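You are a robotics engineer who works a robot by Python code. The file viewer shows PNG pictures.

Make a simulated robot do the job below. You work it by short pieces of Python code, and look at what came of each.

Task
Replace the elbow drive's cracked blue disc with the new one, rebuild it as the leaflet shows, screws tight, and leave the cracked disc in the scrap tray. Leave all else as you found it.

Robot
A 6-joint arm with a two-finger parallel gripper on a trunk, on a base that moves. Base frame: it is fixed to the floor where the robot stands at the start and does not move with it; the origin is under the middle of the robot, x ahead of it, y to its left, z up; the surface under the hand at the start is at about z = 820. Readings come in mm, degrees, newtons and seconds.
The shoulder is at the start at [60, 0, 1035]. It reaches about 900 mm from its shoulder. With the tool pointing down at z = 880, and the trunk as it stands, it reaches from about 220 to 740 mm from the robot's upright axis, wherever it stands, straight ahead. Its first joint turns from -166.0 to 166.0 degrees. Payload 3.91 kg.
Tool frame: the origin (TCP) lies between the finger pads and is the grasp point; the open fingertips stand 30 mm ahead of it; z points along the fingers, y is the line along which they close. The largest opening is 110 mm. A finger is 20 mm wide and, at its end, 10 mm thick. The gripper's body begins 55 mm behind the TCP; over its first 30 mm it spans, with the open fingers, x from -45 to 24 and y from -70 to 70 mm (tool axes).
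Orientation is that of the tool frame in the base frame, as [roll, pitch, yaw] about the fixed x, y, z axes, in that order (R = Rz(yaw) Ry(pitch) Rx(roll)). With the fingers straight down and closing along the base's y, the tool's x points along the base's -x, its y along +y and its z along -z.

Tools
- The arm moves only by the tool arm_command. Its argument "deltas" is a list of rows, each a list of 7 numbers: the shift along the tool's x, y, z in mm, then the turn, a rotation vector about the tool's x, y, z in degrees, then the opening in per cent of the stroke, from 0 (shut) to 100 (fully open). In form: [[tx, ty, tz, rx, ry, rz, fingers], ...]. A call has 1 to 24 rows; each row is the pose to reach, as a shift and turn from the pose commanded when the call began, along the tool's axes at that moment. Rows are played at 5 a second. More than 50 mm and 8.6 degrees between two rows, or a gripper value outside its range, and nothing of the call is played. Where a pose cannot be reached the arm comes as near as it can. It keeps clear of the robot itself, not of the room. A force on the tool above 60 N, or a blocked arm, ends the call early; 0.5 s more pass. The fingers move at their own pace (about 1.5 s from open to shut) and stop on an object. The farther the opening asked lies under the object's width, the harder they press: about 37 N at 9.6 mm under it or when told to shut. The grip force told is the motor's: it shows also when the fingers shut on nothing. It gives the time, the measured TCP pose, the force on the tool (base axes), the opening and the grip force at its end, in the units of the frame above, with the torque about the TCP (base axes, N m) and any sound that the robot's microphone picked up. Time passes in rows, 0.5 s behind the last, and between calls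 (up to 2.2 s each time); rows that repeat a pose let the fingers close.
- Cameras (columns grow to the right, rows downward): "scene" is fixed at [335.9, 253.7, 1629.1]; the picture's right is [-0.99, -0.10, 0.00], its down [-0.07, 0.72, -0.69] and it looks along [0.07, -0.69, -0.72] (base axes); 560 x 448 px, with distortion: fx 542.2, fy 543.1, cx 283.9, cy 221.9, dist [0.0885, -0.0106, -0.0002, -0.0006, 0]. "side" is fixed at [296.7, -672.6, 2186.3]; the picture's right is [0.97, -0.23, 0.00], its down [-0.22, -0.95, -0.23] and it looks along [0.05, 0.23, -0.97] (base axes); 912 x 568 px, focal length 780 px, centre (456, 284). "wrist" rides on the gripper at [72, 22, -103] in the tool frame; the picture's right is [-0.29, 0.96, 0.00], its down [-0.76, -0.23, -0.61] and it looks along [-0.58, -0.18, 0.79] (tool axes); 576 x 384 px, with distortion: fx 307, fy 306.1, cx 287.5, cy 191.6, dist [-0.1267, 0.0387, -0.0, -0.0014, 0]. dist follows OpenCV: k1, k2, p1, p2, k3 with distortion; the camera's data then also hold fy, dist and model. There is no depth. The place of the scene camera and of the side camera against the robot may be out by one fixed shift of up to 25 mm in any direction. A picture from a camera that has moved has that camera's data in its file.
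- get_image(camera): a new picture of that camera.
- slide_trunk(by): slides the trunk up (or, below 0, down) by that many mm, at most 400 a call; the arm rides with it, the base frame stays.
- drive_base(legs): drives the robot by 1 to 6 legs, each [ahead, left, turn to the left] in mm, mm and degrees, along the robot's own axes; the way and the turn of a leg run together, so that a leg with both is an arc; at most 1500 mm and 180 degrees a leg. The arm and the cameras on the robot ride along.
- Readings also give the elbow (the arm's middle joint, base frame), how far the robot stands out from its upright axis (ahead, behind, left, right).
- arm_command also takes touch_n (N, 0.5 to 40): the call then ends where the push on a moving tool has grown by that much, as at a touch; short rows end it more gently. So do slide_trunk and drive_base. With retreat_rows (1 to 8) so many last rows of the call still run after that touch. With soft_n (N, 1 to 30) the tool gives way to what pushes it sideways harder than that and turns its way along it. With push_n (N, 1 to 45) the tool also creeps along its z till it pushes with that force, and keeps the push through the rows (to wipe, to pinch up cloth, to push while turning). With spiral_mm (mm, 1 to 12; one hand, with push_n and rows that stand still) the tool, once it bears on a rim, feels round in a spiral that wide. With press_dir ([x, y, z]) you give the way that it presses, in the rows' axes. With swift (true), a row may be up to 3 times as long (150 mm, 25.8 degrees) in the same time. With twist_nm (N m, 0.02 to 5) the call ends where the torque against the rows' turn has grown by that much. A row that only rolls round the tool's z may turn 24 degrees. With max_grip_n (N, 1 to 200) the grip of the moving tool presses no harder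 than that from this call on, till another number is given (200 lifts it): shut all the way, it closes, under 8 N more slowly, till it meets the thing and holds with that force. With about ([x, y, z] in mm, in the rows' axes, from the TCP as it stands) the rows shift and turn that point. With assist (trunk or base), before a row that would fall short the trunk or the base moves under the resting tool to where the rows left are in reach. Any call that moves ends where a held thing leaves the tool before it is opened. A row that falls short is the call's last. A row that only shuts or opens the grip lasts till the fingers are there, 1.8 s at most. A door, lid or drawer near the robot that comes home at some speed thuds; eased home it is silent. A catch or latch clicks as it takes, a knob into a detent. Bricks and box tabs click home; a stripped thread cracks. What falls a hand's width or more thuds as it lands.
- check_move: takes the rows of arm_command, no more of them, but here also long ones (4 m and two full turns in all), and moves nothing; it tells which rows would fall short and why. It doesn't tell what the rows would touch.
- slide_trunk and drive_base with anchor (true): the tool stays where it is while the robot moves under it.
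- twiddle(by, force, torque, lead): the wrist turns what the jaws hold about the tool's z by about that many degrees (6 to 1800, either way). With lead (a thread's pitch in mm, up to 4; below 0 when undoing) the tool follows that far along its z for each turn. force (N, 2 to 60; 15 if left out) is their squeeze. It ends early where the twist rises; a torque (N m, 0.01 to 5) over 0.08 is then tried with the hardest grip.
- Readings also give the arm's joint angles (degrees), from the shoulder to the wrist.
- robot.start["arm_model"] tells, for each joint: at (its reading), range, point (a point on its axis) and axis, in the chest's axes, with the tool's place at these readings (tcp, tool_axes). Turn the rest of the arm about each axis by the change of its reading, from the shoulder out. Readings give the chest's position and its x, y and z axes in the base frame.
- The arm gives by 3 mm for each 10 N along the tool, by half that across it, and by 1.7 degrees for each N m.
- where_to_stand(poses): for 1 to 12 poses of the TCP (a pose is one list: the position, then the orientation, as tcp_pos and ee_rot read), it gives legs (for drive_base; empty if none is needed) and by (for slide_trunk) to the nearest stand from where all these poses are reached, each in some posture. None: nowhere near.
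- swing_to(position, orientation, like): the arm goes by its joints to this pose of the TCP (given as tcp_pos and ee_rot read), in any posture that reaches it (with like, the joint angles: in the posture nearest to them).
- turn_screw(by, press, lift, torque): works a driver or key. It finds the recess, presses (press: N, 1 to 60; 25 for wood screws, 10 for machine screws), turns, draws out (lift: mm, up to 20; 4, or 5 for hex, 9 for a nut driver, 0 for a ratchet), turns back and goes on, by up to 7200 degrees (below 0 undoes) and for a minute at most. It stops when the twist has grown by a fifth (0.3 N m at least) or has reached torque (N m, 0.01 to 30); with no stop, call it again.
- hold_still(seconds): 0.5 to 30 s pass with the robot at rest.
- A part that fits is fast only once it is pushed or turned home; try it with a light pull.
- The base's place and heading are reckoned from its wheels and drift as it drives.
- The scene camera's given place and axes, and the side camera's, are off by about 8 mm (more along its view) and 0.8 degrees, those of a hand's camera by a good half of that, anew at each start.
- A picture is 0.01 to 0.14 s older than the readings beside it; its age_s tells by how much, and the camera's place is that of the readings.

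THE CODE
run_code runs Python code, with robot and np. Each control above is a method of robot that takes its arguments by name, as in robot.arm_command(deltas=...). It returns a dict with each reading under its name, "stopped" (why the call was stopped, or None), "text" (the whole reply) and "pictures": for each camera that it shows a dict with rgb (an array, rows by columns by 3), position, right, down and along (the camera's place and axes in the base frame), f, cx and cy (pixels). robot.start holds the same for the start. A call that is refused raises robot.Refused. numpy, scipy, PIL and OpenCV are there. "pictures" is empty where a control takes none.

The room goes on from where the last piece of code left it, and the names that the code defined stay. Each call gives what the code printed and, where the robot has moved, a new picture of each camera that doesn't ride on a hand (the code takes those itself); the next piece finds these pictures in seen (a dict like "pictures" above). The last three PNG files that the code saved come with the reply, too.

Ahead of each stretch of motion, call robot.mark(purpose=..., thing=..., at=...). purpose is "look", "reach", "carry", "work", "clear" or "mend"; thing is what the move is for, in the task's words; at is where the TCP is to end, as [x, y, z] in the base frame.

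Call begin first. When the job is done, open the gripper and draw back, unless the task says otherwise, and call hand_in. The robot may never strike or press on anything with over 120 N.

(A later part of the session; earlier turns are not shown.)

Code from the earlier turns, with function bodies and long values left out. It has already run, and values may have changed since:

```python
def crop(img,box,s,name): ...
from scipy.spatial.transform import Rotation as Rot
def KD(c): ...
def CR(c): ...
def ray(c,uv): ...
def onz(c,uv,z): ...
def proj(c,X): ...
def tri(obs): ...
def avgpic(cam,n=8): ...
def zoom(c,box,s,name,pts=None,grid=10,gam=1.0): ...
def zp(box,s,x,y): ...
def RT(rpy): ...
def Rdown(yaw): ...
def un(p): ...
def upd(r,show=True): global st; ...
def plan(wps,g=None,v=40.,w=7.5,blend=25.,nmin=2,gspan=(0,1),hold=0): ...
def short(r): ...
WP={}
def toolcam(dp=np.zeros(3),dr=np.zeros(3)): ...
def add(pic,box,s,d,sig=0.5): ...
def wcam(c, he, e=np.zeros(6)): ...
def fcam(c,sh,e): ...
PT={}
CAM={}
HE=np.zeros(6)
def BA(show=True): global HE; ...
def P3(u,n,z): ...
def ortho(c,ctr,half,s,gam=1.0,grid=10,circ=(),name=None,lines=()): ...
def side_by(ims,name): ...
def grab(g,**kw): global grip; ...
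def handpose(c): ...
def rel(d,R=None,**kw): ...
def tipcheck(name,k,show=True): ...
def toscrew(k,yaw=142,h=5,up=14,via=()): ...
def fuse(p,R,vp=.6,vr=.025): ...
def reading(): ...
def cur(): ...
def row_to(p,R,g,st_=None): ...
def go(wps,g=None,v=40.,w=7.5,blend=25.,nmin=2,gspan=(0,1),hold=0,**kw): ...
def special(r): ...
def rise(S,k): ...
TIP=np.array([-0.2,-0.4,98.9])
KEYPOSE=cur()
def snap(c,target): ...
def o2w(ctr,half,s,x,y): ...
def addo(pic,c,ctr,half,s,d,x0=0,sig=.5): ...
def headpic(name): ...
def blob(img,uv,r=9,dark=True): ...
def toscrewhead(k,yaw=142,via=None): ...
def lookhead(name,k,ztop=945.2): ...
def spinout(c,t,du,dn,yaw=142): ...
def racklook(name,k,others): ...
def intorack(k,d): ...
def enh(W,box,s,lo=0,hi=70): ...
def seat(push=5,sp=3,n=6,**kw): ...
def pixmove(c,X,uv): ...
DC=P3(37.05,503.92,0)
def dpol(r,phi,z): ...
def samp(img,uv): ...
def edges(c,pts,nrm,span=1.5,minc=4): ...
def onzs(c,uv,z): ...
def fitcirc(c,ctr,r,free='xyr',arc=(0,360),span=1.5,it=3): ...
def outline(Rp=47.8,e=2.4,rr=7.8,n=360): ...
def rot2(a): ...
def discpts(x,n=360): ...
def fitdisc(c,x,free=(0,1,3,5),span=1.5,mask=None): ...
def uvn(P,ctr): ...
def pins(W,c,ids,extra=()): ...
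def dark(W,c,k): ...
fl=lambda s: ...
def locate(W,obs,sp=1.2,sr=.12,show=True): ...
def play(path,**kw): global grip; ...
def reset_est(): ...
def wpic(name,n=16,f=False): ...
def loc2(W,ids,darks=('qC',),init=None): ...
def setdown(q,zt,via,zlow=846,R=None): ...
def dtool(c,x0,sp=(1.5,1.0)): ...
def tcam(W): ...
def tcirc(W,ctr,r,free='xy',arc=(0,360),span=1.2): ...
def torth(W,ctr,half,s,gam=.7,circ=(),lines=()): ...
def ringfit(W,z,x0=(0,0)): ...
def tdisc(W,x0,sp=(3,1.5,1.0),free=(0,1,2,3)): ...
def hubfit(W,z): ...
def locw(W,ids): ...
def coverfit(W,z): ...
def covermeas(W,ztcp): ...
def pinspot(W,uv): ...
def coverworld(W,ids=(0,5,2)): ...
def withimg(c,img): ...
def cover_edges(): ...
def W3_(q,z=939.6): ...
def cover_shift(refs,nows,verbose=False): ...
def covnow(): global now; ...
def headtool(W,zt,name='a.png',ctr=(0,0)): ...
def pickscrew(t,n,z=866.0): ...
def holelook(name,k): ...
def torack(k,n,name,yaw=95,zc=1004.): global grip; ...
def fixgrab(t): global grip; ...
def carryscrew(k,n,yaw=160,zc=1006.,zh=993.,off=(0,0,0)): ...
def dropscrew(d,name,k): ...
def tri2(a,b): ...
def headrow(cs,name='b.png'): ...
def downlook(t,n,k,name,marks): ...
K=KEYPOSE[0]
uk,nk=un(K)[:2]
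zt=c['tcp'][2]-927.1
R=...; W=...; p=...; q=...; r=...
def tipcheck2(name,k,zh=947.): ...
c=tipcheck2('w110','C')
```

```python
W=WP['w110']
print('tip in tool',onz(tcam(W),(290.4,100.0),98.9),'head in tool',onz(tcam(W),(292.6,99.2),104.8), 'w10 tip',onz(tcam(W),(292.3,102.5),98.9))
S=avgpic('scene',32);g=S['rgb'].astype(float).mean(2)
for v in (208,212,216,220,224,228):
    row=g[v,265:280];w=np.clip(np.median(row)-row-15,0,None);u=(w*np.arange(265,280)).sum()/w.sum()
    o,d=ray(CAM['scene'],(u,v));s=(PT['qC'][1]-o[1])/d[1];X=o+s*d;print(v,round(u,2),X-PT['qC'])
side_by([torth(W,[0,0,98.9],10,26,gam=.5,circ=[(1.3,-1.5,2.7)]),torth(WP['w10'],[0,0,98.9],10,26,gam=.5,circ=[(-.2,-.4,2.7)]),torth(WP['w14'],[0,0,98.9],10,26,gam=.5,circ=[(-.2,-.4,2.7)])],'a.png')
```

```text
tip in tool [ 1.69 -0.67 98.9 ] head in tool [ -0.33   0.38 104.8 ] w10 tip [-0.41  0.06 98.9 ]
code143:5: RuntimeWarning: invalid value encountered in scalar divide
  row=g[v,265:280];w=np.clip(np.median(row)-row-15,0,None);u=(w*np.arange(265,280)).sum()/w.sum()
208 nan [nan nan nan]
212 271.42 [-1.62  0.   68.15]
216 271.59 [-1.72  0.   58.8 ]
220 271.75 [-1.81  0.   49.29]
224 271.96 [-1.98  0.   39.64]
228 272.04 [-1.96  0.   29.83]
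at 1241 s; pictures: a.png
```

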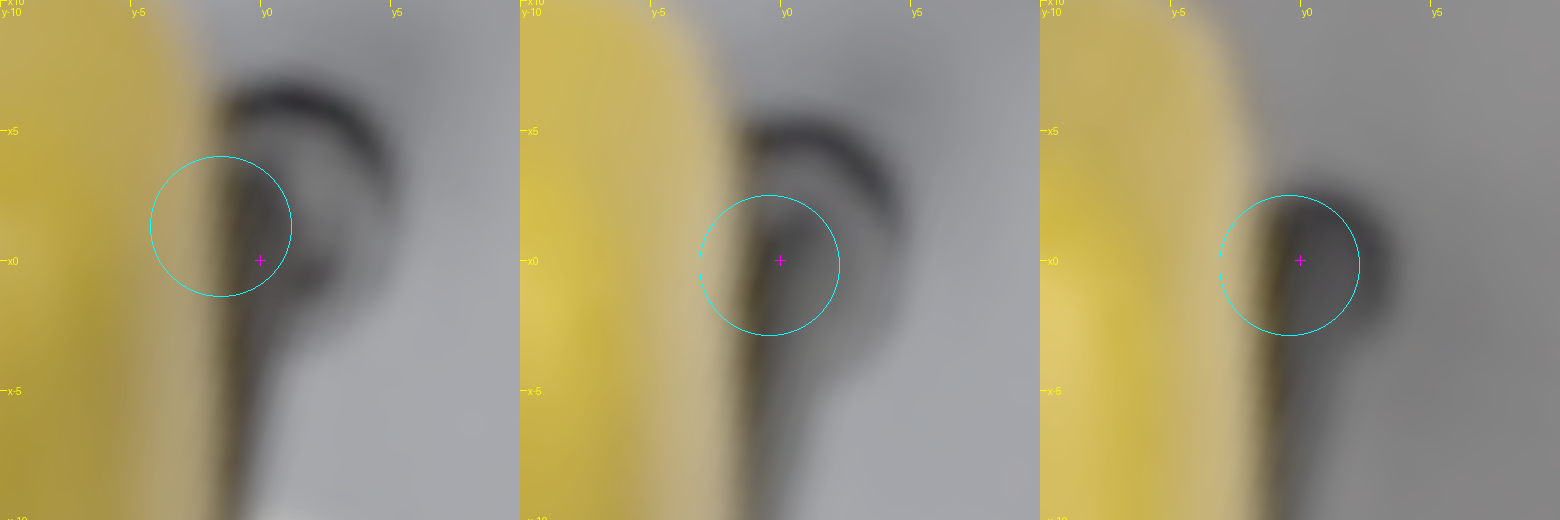

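```python
TIP=np.array([1.4,-1.0,98.9])
p,R=cur();q=p+R.apply([-1.5,1.1,0.8])
robot.mark(purpose='work',thing='cover screw 2 (tighten with the key)',at=[float(q[0]),float(q[1]),1042.])
r=go([(q,None)],v=3,hold=1,touch_n=4)
c=tipcheck2('w111','C')
r=robot.turn_screw(by=1080,press=10,lift=5);special(r);print(r['text'])
```

```text
t 1242.3 tcp [429.8, -353.4, 1051.2] [180.0, 0.0, 159.9] F [1.0, -0.7, 0.3] M [-0.02, -0.03, 0.02] gap 15.0 36.8 J [6.1, 24.6, 0.0, 81.6, 0.0, 73.8, -23.1] stopped: None
   > joints allow a turn about the tool's z of: [190.0, -150.0]
   reading-aim [-0.86  2.28  0.75] [ 0.    0.01 -0.09]
tip-head by pose [-0.58  1.79  4.66] tilt [179.96   0.1  159.95]
t 1295.4 tcp [429.5, -356.8, 1043.4] [-179.9, 0.7, -155.1] F [-1.1, 0.4, 1.0] M [0.02, -0.03, 0.0] gap 15.0 36.8 J [6.6, 24.8, 0.0, 82.5, 0.8, 72.1, -68.6] stopped: the twist has grown
   > turned: 585.0
   > stopped: the twist has grown
t: 1295.4
tcp_pos: [429.5, -356.8, 1043.4]
ee_rot: [-179.9, 0.7, -155.1]
force: [-1.1, 0.4, 1.0]
wrist_torque: [0.02, -0.03, 0.0]
finger_gap: 15.0
finger_force: 36.8
joint angles: [6.6, 24.8, 0.0, 82.5, 0.8, 72.1, -68.6]
elbow: [198.9, -144.0, 1377.2]
trunk travel left (down, up): [-475.0, 115.0]
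robot x, y, heading: [61.7, -15.8, -37.2]
stands out: [557.0, 296.0, 296.0, 296.0]
chest position: [61.4, -19.3, 1033.8]
chest axes: [[0.799, -0.6013, -0.0005], [0.6013, 0.799, -0.0003], [0.0006, -0.0001, 1.0]]
turned: 585.0
stopped: the twist has grown
at 1295 s; pictures: scene, side, a.png
```

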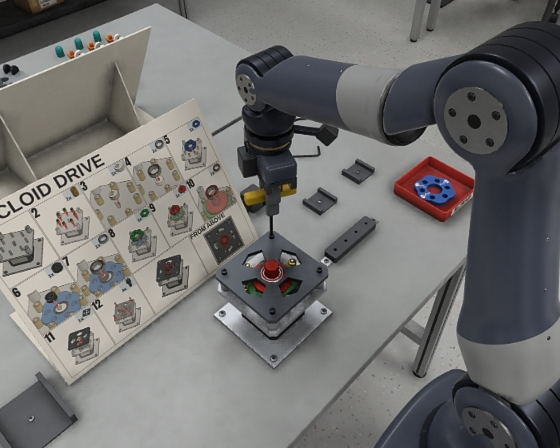

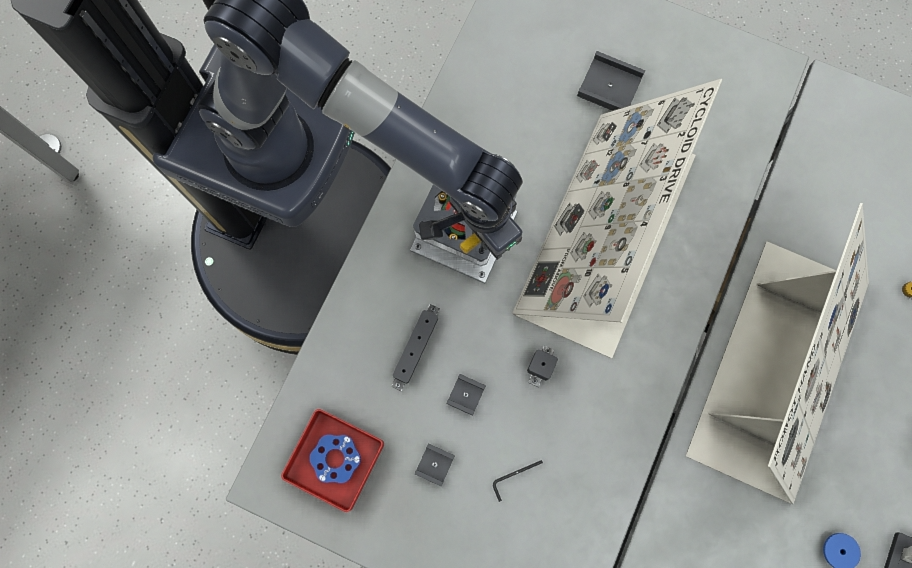

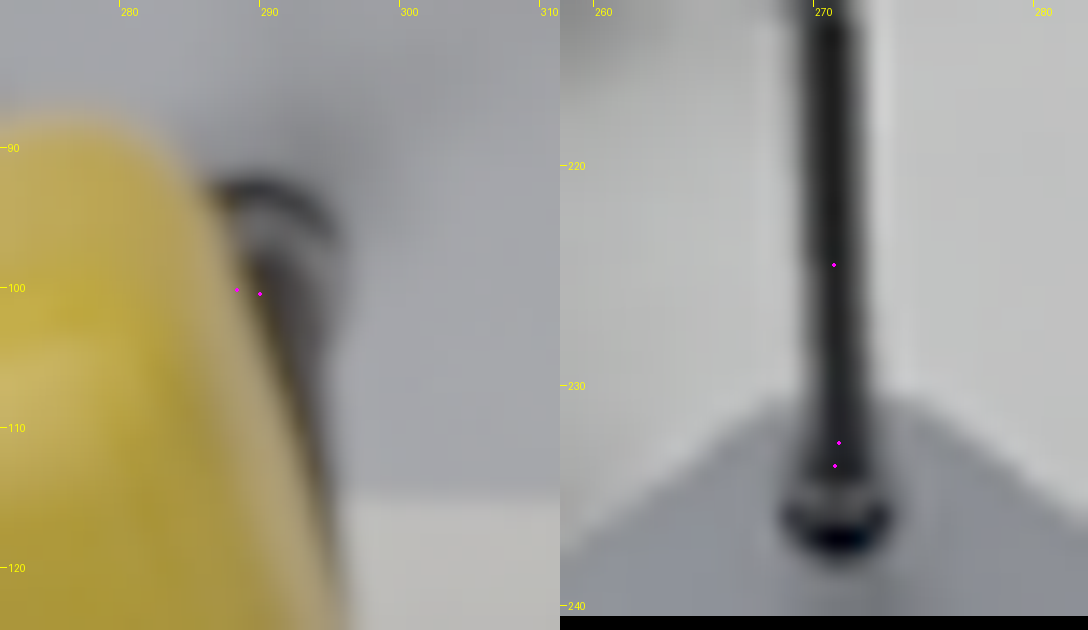

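```python
grip=0
def nip(tw=0.6,step=1.0,n=24,push=8):
    y0=reading()[1]
    rows=[[0,0,0,0,0,step*(i+1),0] for i in range(n)]
    r=robot.arm_command(deltas=rows,about=[float(x) for x in TIP],push_n=push,twist_nm=tw);special(r)
    print('rolled',(y0.inv()*reading()[1]).as_rotvec(degrees=True));return r
r=nip()
c=tipcheck2('w112','C',945.6)
```

```text
t 1302.9 tcp [430.0, -357.3, 1043.2] [-179.8, 0.7, -177.8] F [-1.7, 0.9, 8.9] M [0.1, 0.01, 0.59] gap 15.1 36.7 J [6.4, 25.0, 0.0, 82.4, 0.5, 72.0, -45.8] stopped: None
   > joints allow a turn about the tool's z of: [210.0, -120.0]
rolled [ 0.38  0.06 22.7 ]
tip-head by pose [ 1.07 -1.58 -1.19] tilt [-179.86    0.79 -177.79]
at 1303 s; pictures: scene, side, a.png
```

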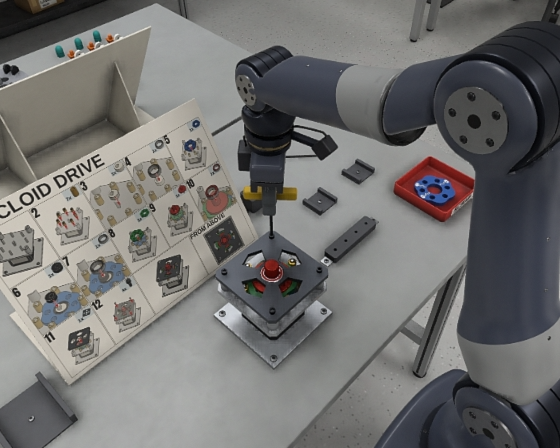

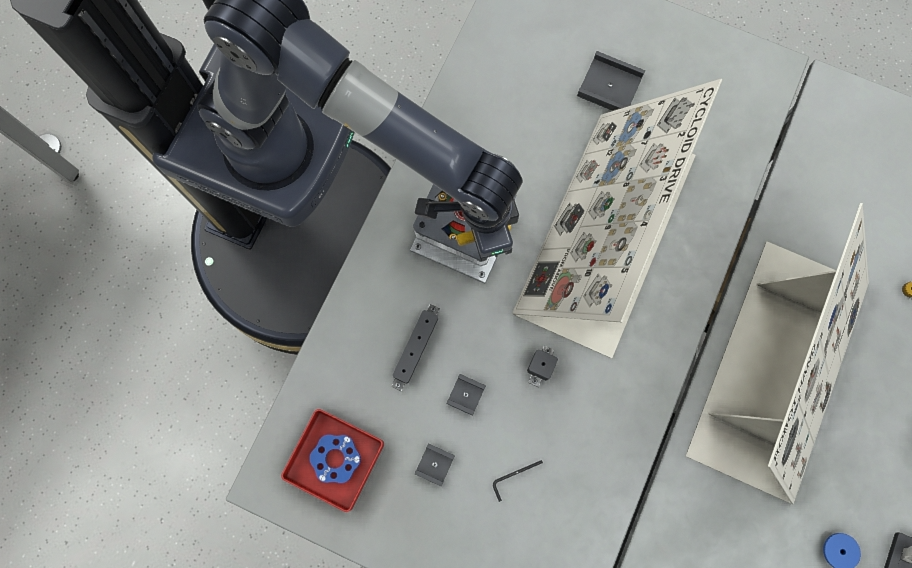

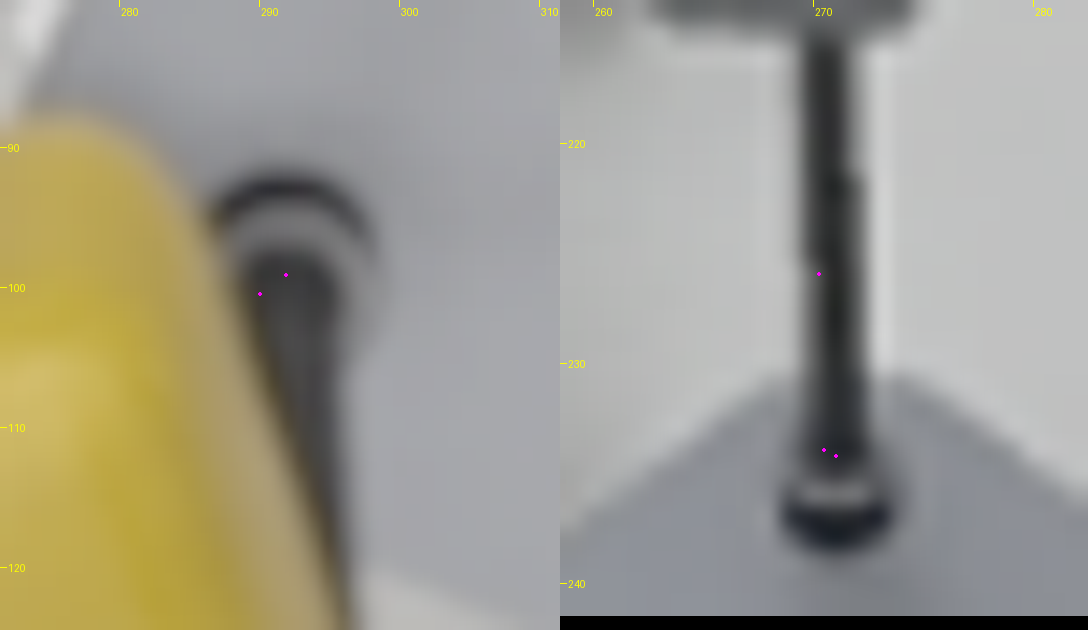

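```python
r=nip(tw=0.35,step=0.6,n=14)
c=tipcheck2('w113','C',945.6)
```

```text
t 1305.9 tcp [429.5, -356.7, 1044.2] [180.0, 0.8, 173.9] F [-2.3, 0.6, 6.1] M [0.03, -0.04, 0.71] gap 15.1 37.5 J [6.4, 25.0, 0.0, 82.4, 0.5, 71.9, -37.6] stopped: None
   > joints allow a turn about the tool's z of: [200.0, -130.0]
rolled [-0.09 -0.09  8.3 ]
tip-head by pose [ 0.31 -1.17 -0.82] tilt [-180.      0.86  173.9 ]
at 1306 s; pictures: scene, side, a.png
```

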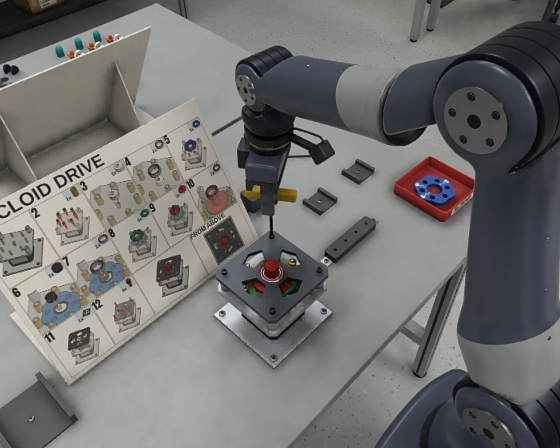

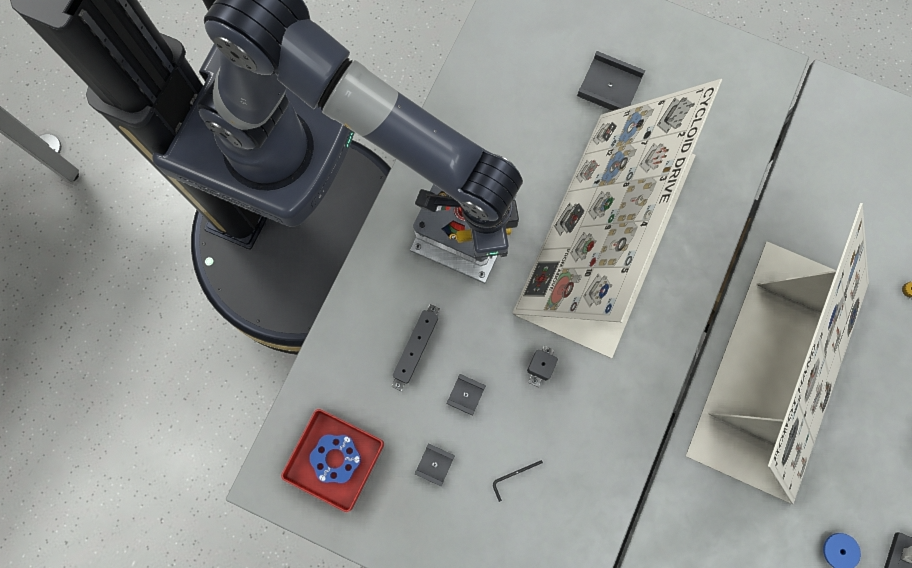

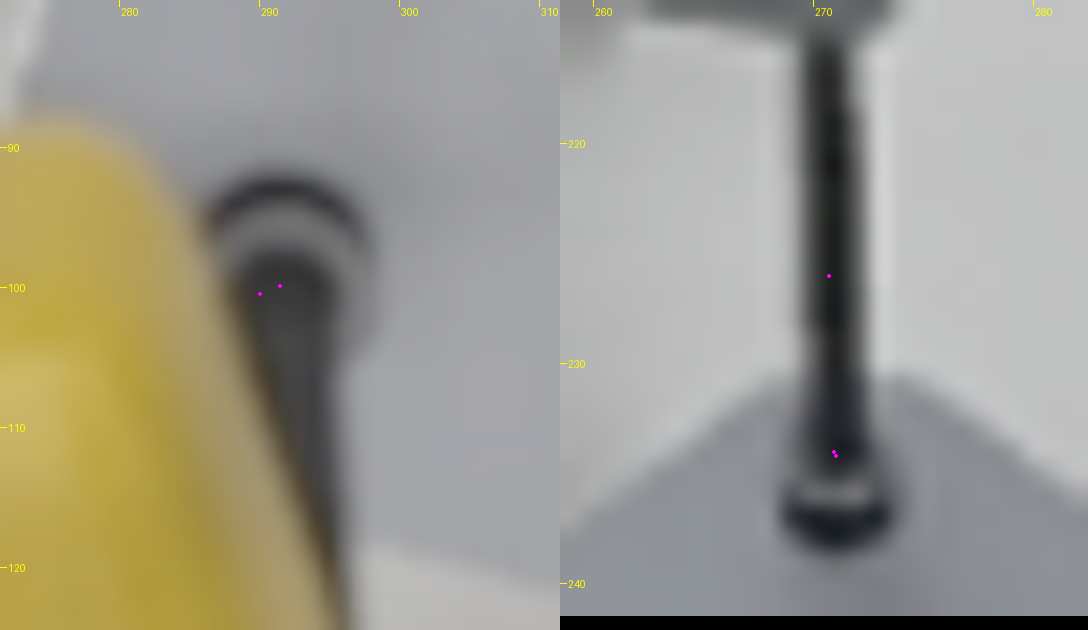

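```python
r=nip(tw=0.3,step=1.0,n=22)
c=tipcheck2('w114','C',945.6)
```

```text
t 1312.6 tcp [429.5, -357.2, 1044.1] [179.8, 0.6, 152.1] F [-2.2, 0.0, 5.2] M [0.0, -0.05, 0.9] gap 16.1 36.9 J [6.4, 25.0, 0.0, 82.4, 0.4, 71.9, -15.6] stopped: None
   > joints allow a turn about the tool's z of: [180.0, -150.0]
rolled [ 0.07  0.16 21.8 ]
tip-head by pose [ 0.46 -1.2  -1.27] tilt [179.8    0.72 152.06]
at 1313 s; pictures: scene, side, a.png
```

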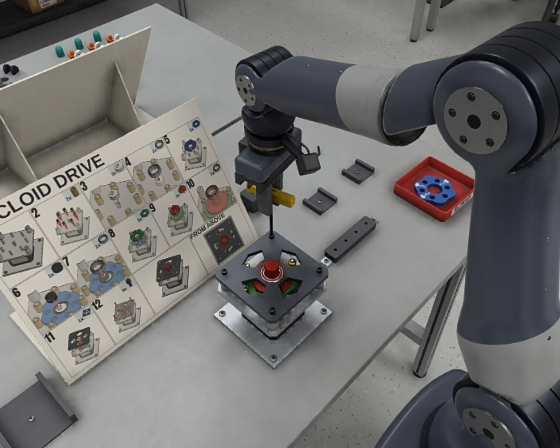

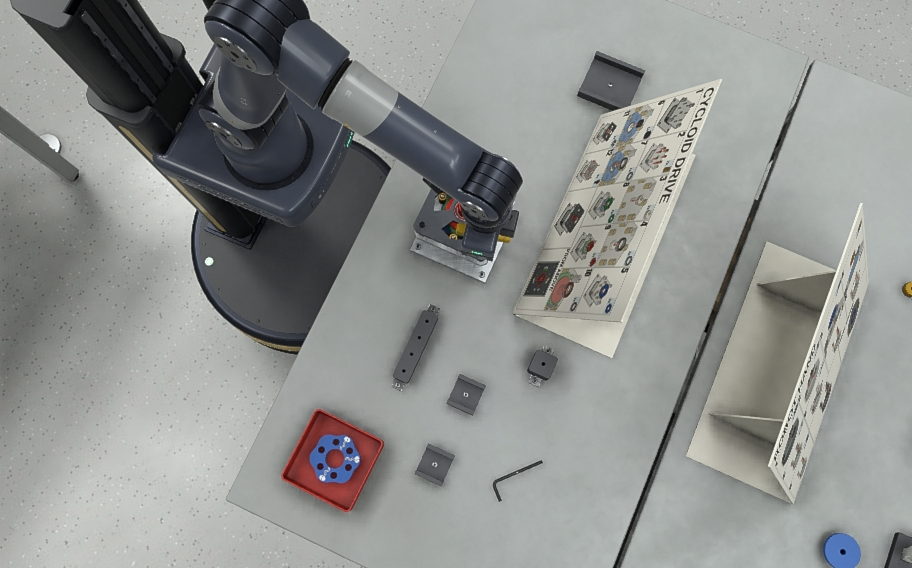

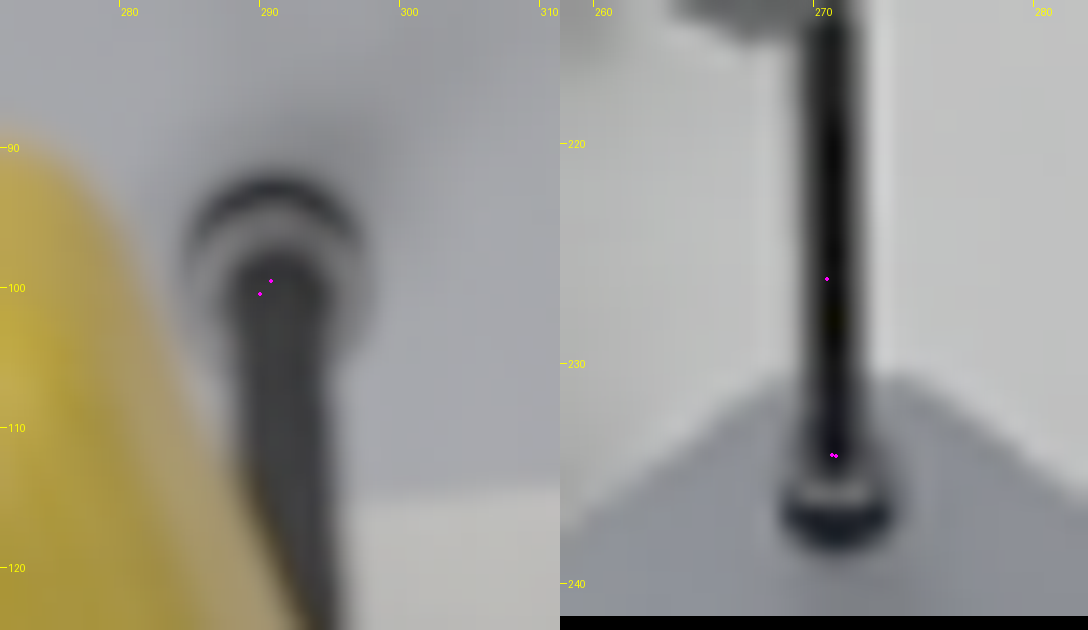

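```python
def nextscrew(k,n,back=7.5,yaw=160,zh=947.,via=(),up=16):
    p,R=cur();R0=R*Rot.from_euler('z',-back,degrees=True);R1=Rdown(yaw)
    p0=p+R.apply(TIP)-R0.apply(TIP)
    robot.mark(purpose='clear',thing='5 mm hex key',at=[float(p[0]),float(p[1]),float(p[2]+up)])
    r=play([(p+(p0-p)*.5+[0,0,.7],R*Rot.from_euler('z',-back/2,degrees=True),0),(p0+[0,0,1.5],R0,0),(p0+[0,0,2.5],R0,0),(p0+[0,0,6],R0,0),(p0+[0,0,up-4],R0,0)])
    q=np.r_[PT['q'+k][:2],zh+5]-R1.apply(TIP);zt=max(p[2]+up,q[2]+8)
    robot.mark(purpose='work',thing='cover screw %d (tighten with the key)'%n,at=[float(q[0]),float(q[1]),1043.])
    return go([(np.r_[p0[:2],zt],None)]+[(np.r_[v[:2],zt+v[2]],None) for v in via]+[(np.r_[q[:2],zt],R1),(q,R1)],v=28,blend=6,hold=2)
u0,n0=un(DC)[:2]
r=nextscrew('A',1,yaw=165,via=[P3(u0-25,n0+25,13),P3(u0+25,n0-25,13)])
c=tipcheck2('w115','A',946.5)
```

```text
t 1314.6 tcp [428.9, -357.2, 1051.5] [179.5, 0.9, 158.0] F [-0.7, 0.3, -1.4] M [-0.01, 0.01, 0.01] gap 14.9 37.0 J [6.8, 24.5, 0.0, 81.6, 0.9, 73.3, -22.1] stopped: None
   > joints allow a turn about the tool's z of: [190.0, -150.0]
   reading-aim [-0.56 -0.22 -4.6 ] [ 0.25 -0.4  -1.6 ]
t 1317.0 tcp [417.4, -203.9, 1049.2] [179.6, 0.0, 163.7] F [0.4, 0.3, -0.2] M [0.02, -0.04, 0.0] gap 14.9 37.0 J [-10.8, 10.7, 0.0, 99.6, 0.4, 69.7, -10.0] stopped: None
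   > mean force: [0.1, 0.07, -0.18]
   > joints allow a turn about the tool's z of: [180.0, -160.0]
   reading-aim [ 4.89  1.   -1.7 ] [ 0.39 -0.11 -1.3 ]
tip-head by pose [4.81 1.03 3.09] tilt [179.59   0.1  163.68]
at 1317 s; pictures: scene, side, a.png
```

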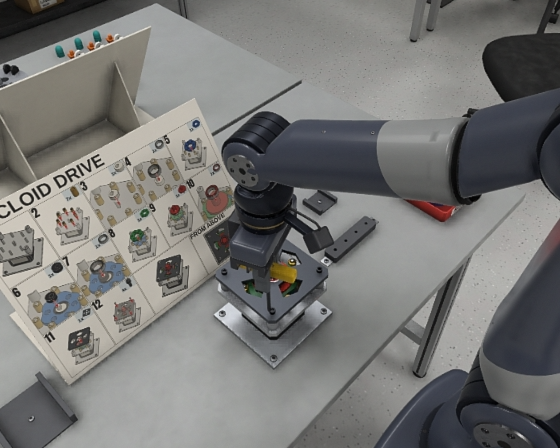

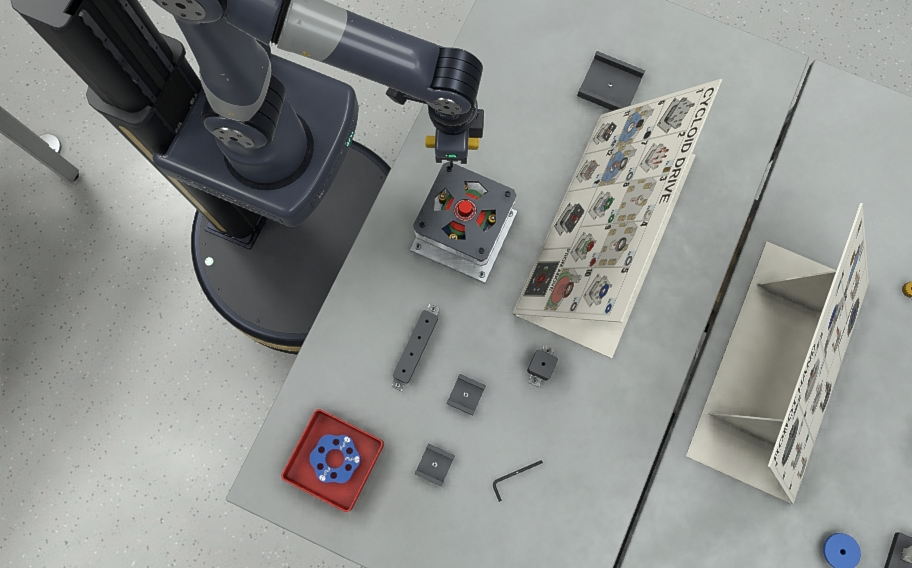

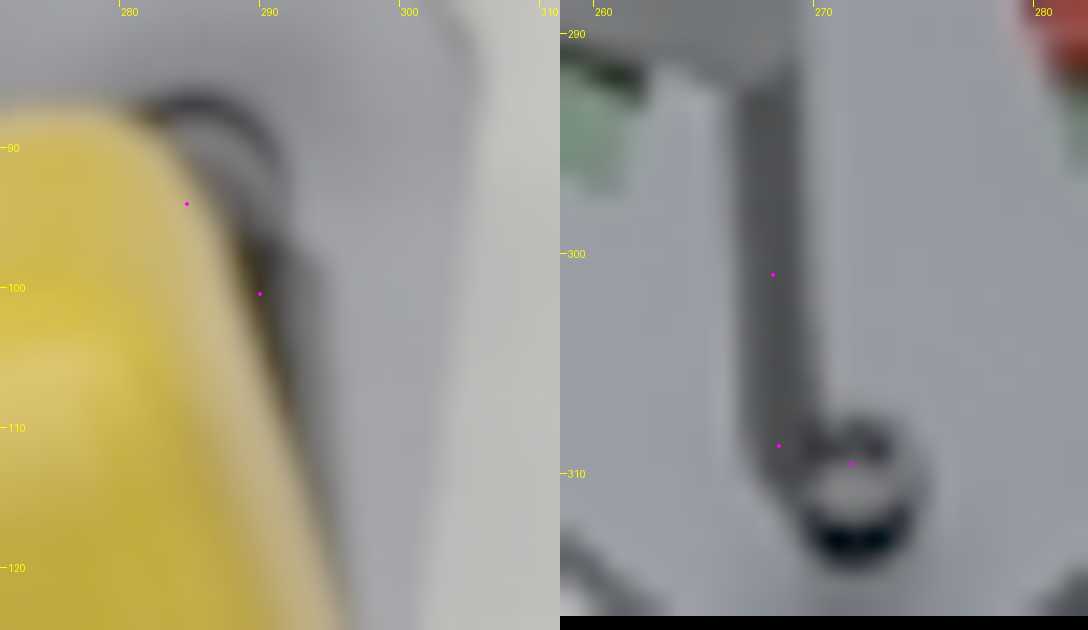

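```python
reset_est()
W=WP['w115'];h=onz(tcam(W),(285.6,93.2),102.3);print('head in tool',h)
p,R=cur();R1=Rdown(163.7)
H=p+R.apply(h)
q=H+[0,0,5.5]-R1.apply(TIP);print(q-p)
r=go([(q,R1)],v=4,hold=2,touch_n=4)
c=tipcheck2('w116','A',946.5)
```

```text
head in tool [  6.09  -2.74 102.3 ]
[-4.78  0.33  2.08]
t 1318.3 tcp [412.5, -204.9, 1048.8] [-179.8, 0.1, 163.7] F [-0.3, 0.7, 0.8] M [0.03, 0.01, 0.0] gap 14.9 36.5 J [-10.9, 9.8, 0.0, 100.4, -0.1, 69.6, -9.7] stopped: None
   > mean force: [-0.05, -0.08, -0.55]
   > joints allow a turn about the tool's z of: [180.0, -160.0]
   reading-aim [-0.12 -1.33 -2.48] [-0.22 -0.04 -0.  ]
tip-head by pose [0.09 0.32 3.79] tilt [-179.82    0.21  163.69]
at 1318 s; pictures: scene, side, a.png
```

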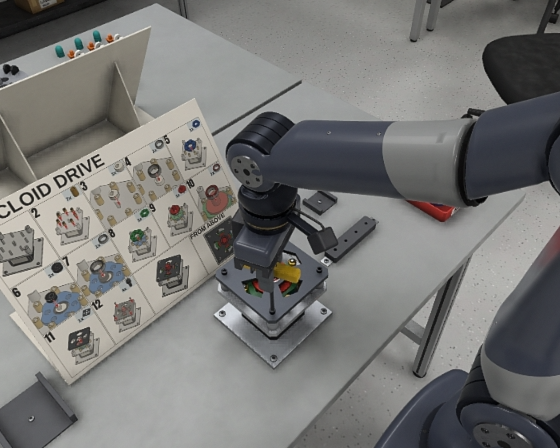

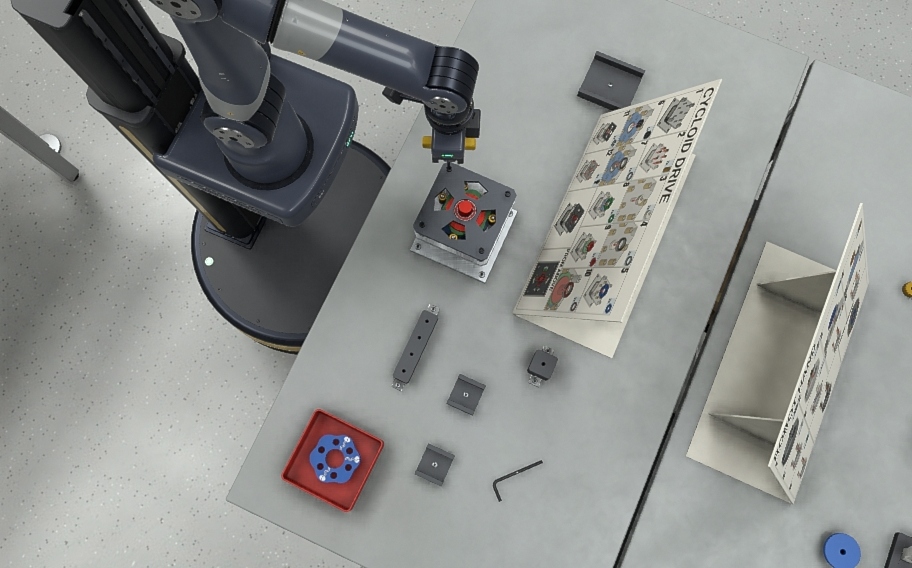

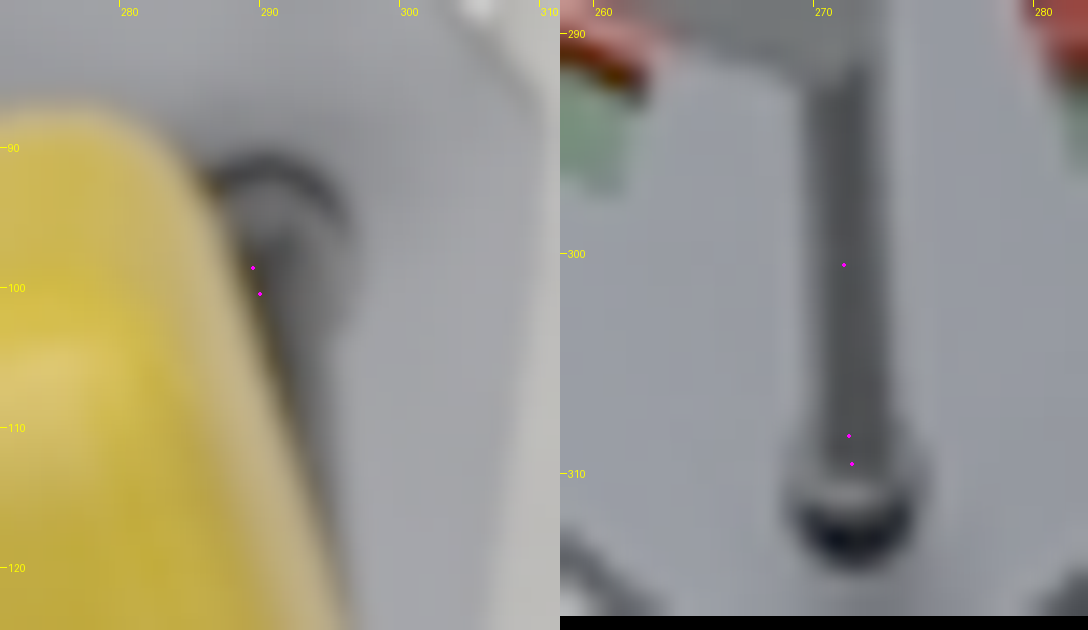

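```python
r=robot.turn_screw(by=900,press=10,lift=5,torque=0.85);special(r)
c=tipcheck2('w117','A',945.6)
```

```text
t 1377.7 tcp [408.6, -203.8, 1047.7] [179.9, 1.3, 11.4] F [0.6, -0.4, -0.3] M [0.0, -0.01, 0.02] gap 14.9 36.8 J [-11.1, 10.2, 0.0, 100.3, -0.9, 70.5, 143.0] stopped: None
   > turned: 449.0
tip-head by pose [-3.39  1.59  3.05] tilt [179.91   1.41  11.4 ]
at 1378 s; pictures: scene, side, a.png
```

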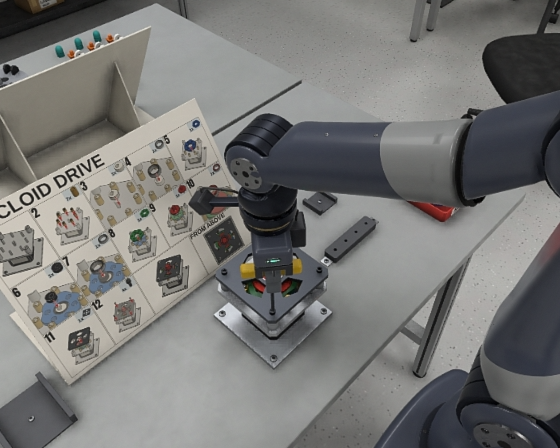

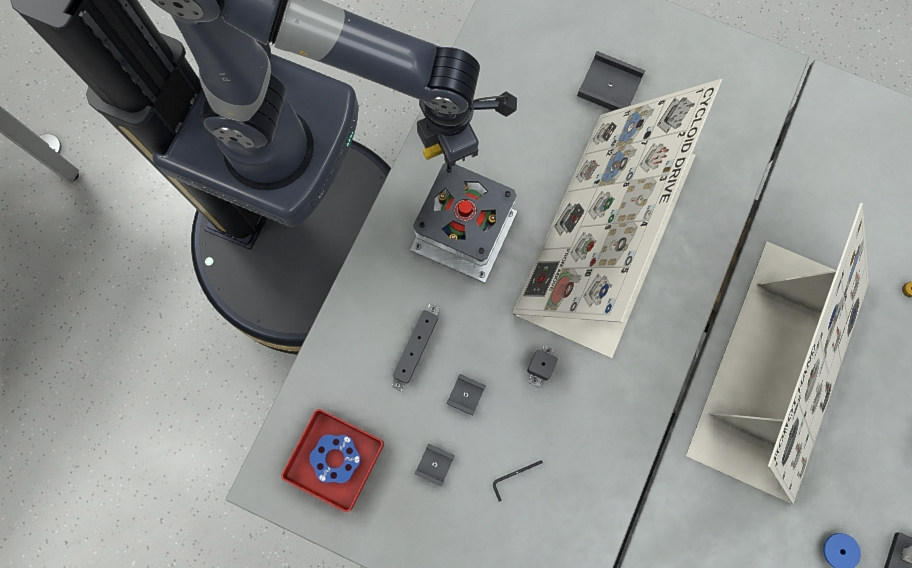

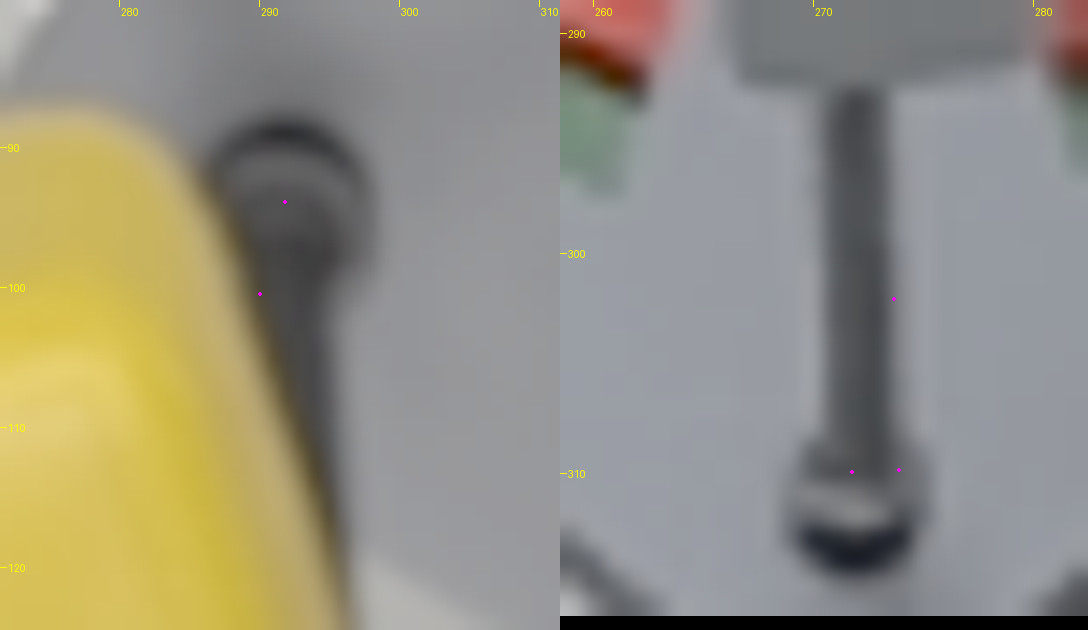

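```python
def shaftline(k,zs=(962,968,974,980,986)):
    S=avgpic('scene',32);g=S['rgb'].astype(float).mean(2);Q=PT['q'+k];out=[]
    for z in zs:
        uv=proj(CAM['scene'],np.r_[Q[:2],z])[0];v=int(round(uv[1]));u0=int(round(uv[0]))
        row=g[v,u0-5:u0+6];bg=np.percentile(row,80);w=np.clip(bg-row-8,0,None)
        if w.sum()<20: continue
        u=(w*np.arange(u0-5,u0+6)).sum()/w.sum();o,d=ray(CAM['scene'],(u,v));X=o+(Q[1]-o[1])/d[1]*d;out.append((X[2],X[0]-Q[0]))
    print('shaft x - post x at z:',np.round(out,2).tolist())
shaftline('A',(955,960,965,970,975,980))
W=WP['w117']
side_by([torth(WP[n],[0,0,98.9],10,24,gam=.45,circ=[(1.4,-1.,2.7)]) for n in ('w110','w115','w116','w117')],'a.png')
side_by([zoom(WP[n],(235,80,335,250),4,'b.png',gam=.7) for n in ('w110','w116','w117')],'b.png')
```

```text
shaft x - post x at z: [[956.04, -0.94], [961.2, -0.96], [966.31, -1.01], [971.37, -0.99], [973.86, -0.84], [981.34, -0.87]]
at 1378 s; pictures: a.png, b.png
```

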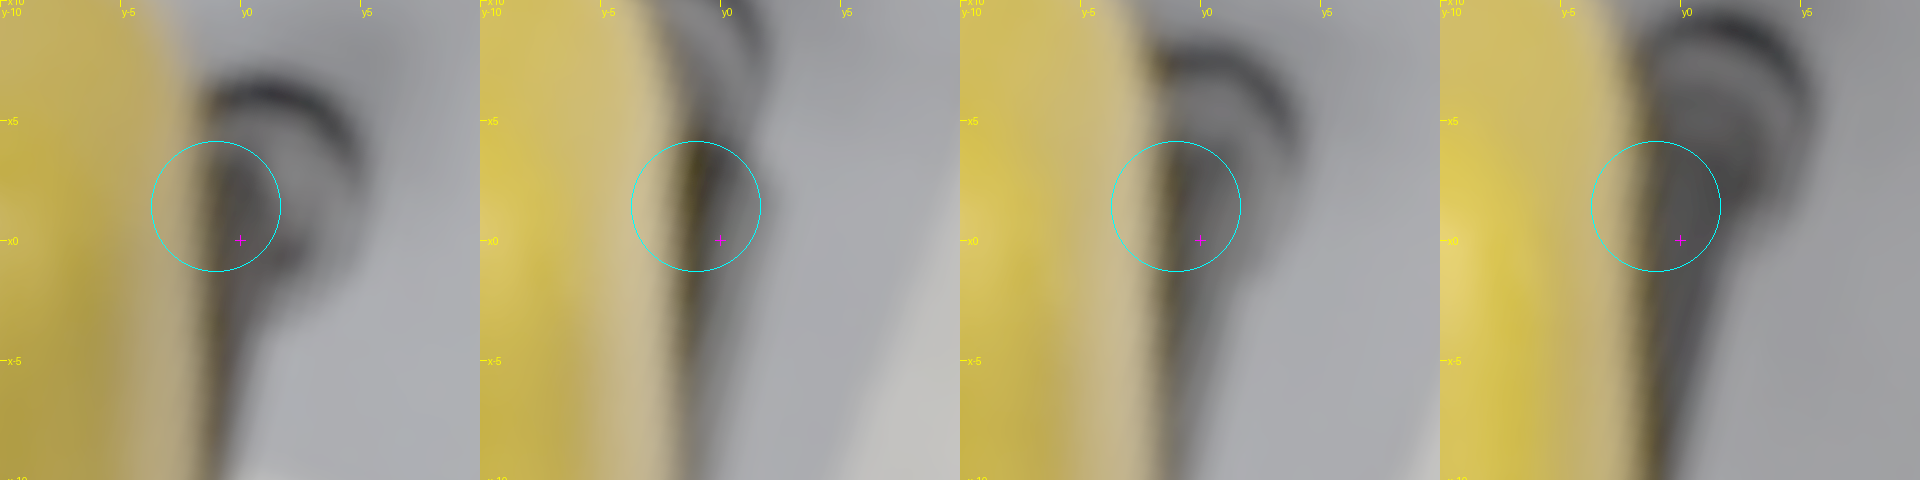

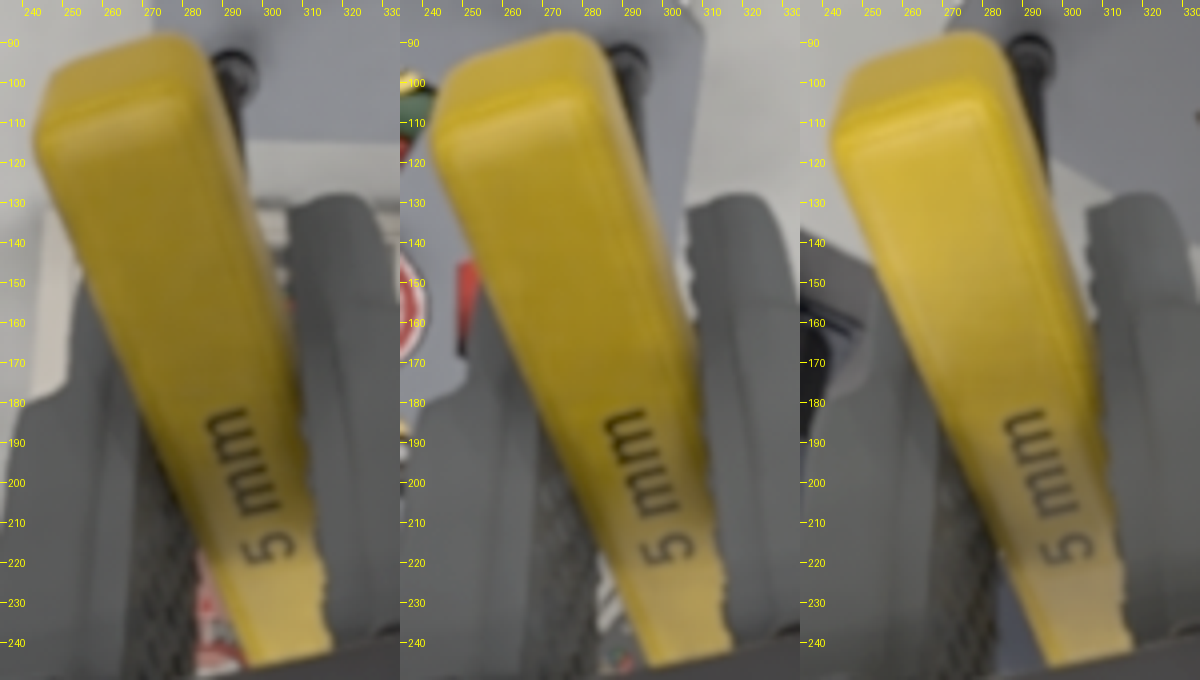

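```python
TIP=np.array([1.7,-0.7,98.9])
p,R=cur();R1=Rdown(R.as_euler('xyz',degrees=True)[2])
q=p+R.apply(TIP)+[1.1,-0.8,1.5]-R1.apply(TIP)
r=go([(q,R1)],v=3,hold=1,touch_n=4)
c=tipcheck2('w118','A',945.6);shaftline('A',(955,960,965,970,975,980))
```

```text
t 1378.7 tcp [407.6, -205.8, 1048.9] [179.7, 0.1, 11.4] F [-0.6, 0.4, -0.7] M [-0.02, 0.01, -0.04] gap 14.9 36.8 J [-10.5, 9.4, 0.0, 100.9, -0.3, 69.6, 142.2] stopped: None
   > joints allow a turn about the tool's z of: [30.0, -310.0]
   reading-aim [ 0.07 -0.59 -0.29] [-0.31  0.04  0.  ]
tip-head by pose [-2.4   0.76  4.15] tilt [179.69   0.22  11.39]
shaft x - post x at z: [[955.89, 0.15], [961.06, 0.05], [966.19, -0.07], [971.26, -0.16], [973.78, -0.17], [981.27, -0.32]]
at 1379 s; pictures: scene, side, a.png
```

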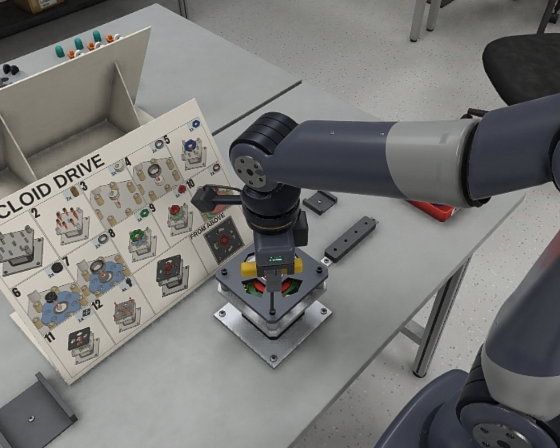

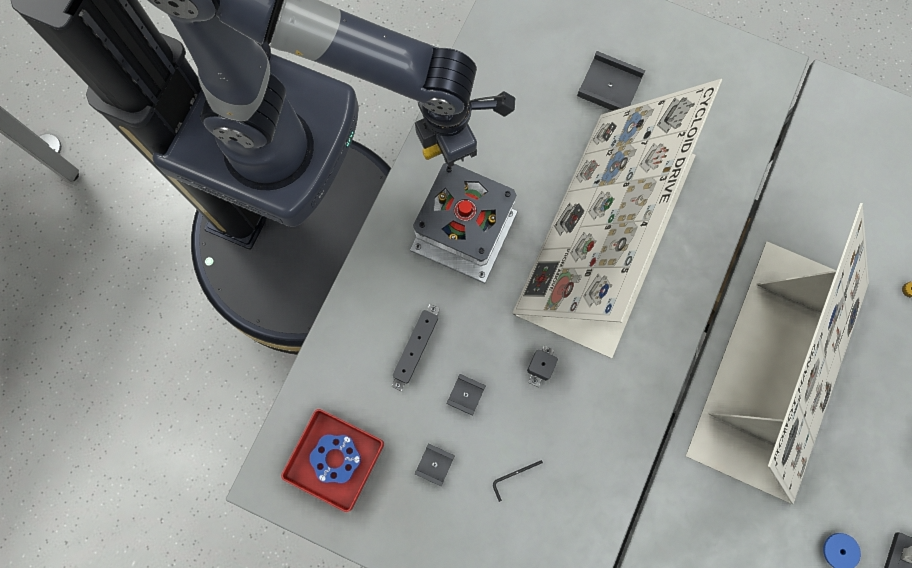

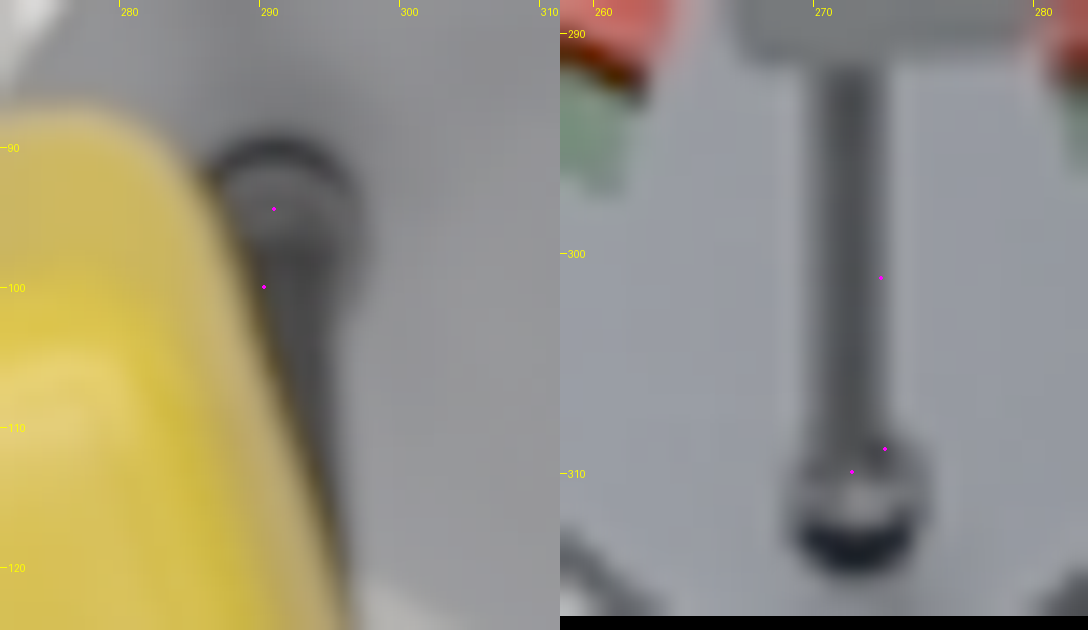

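```python
r=robot.turn_screw(by=720,press=10,lift=5,torque=0.85);special(r)
c=tipcheck2('w119','A',945.6)
```

```text
t 1395.0 tcp [411.6, -205.9, 1043.4] [179.8, 1.5, -128.9] F [-0.1, 0.5, 0.9] M [0.08, 0.07, 0.04] gap 14.9 36.8 J [-9.6, 10.2, 0.0, 101.1, 1.7, 68.6, -79.1] stopped: the grip bears no more twist
   > turned: 19.0
   > stopped: the grip bears no more twist
tip-head by pose [ 1.3   0.52 -1.12] tilt [ 179.79    1.56 -128.89]
at 1395 s; pictures: scene, side, a.png
```

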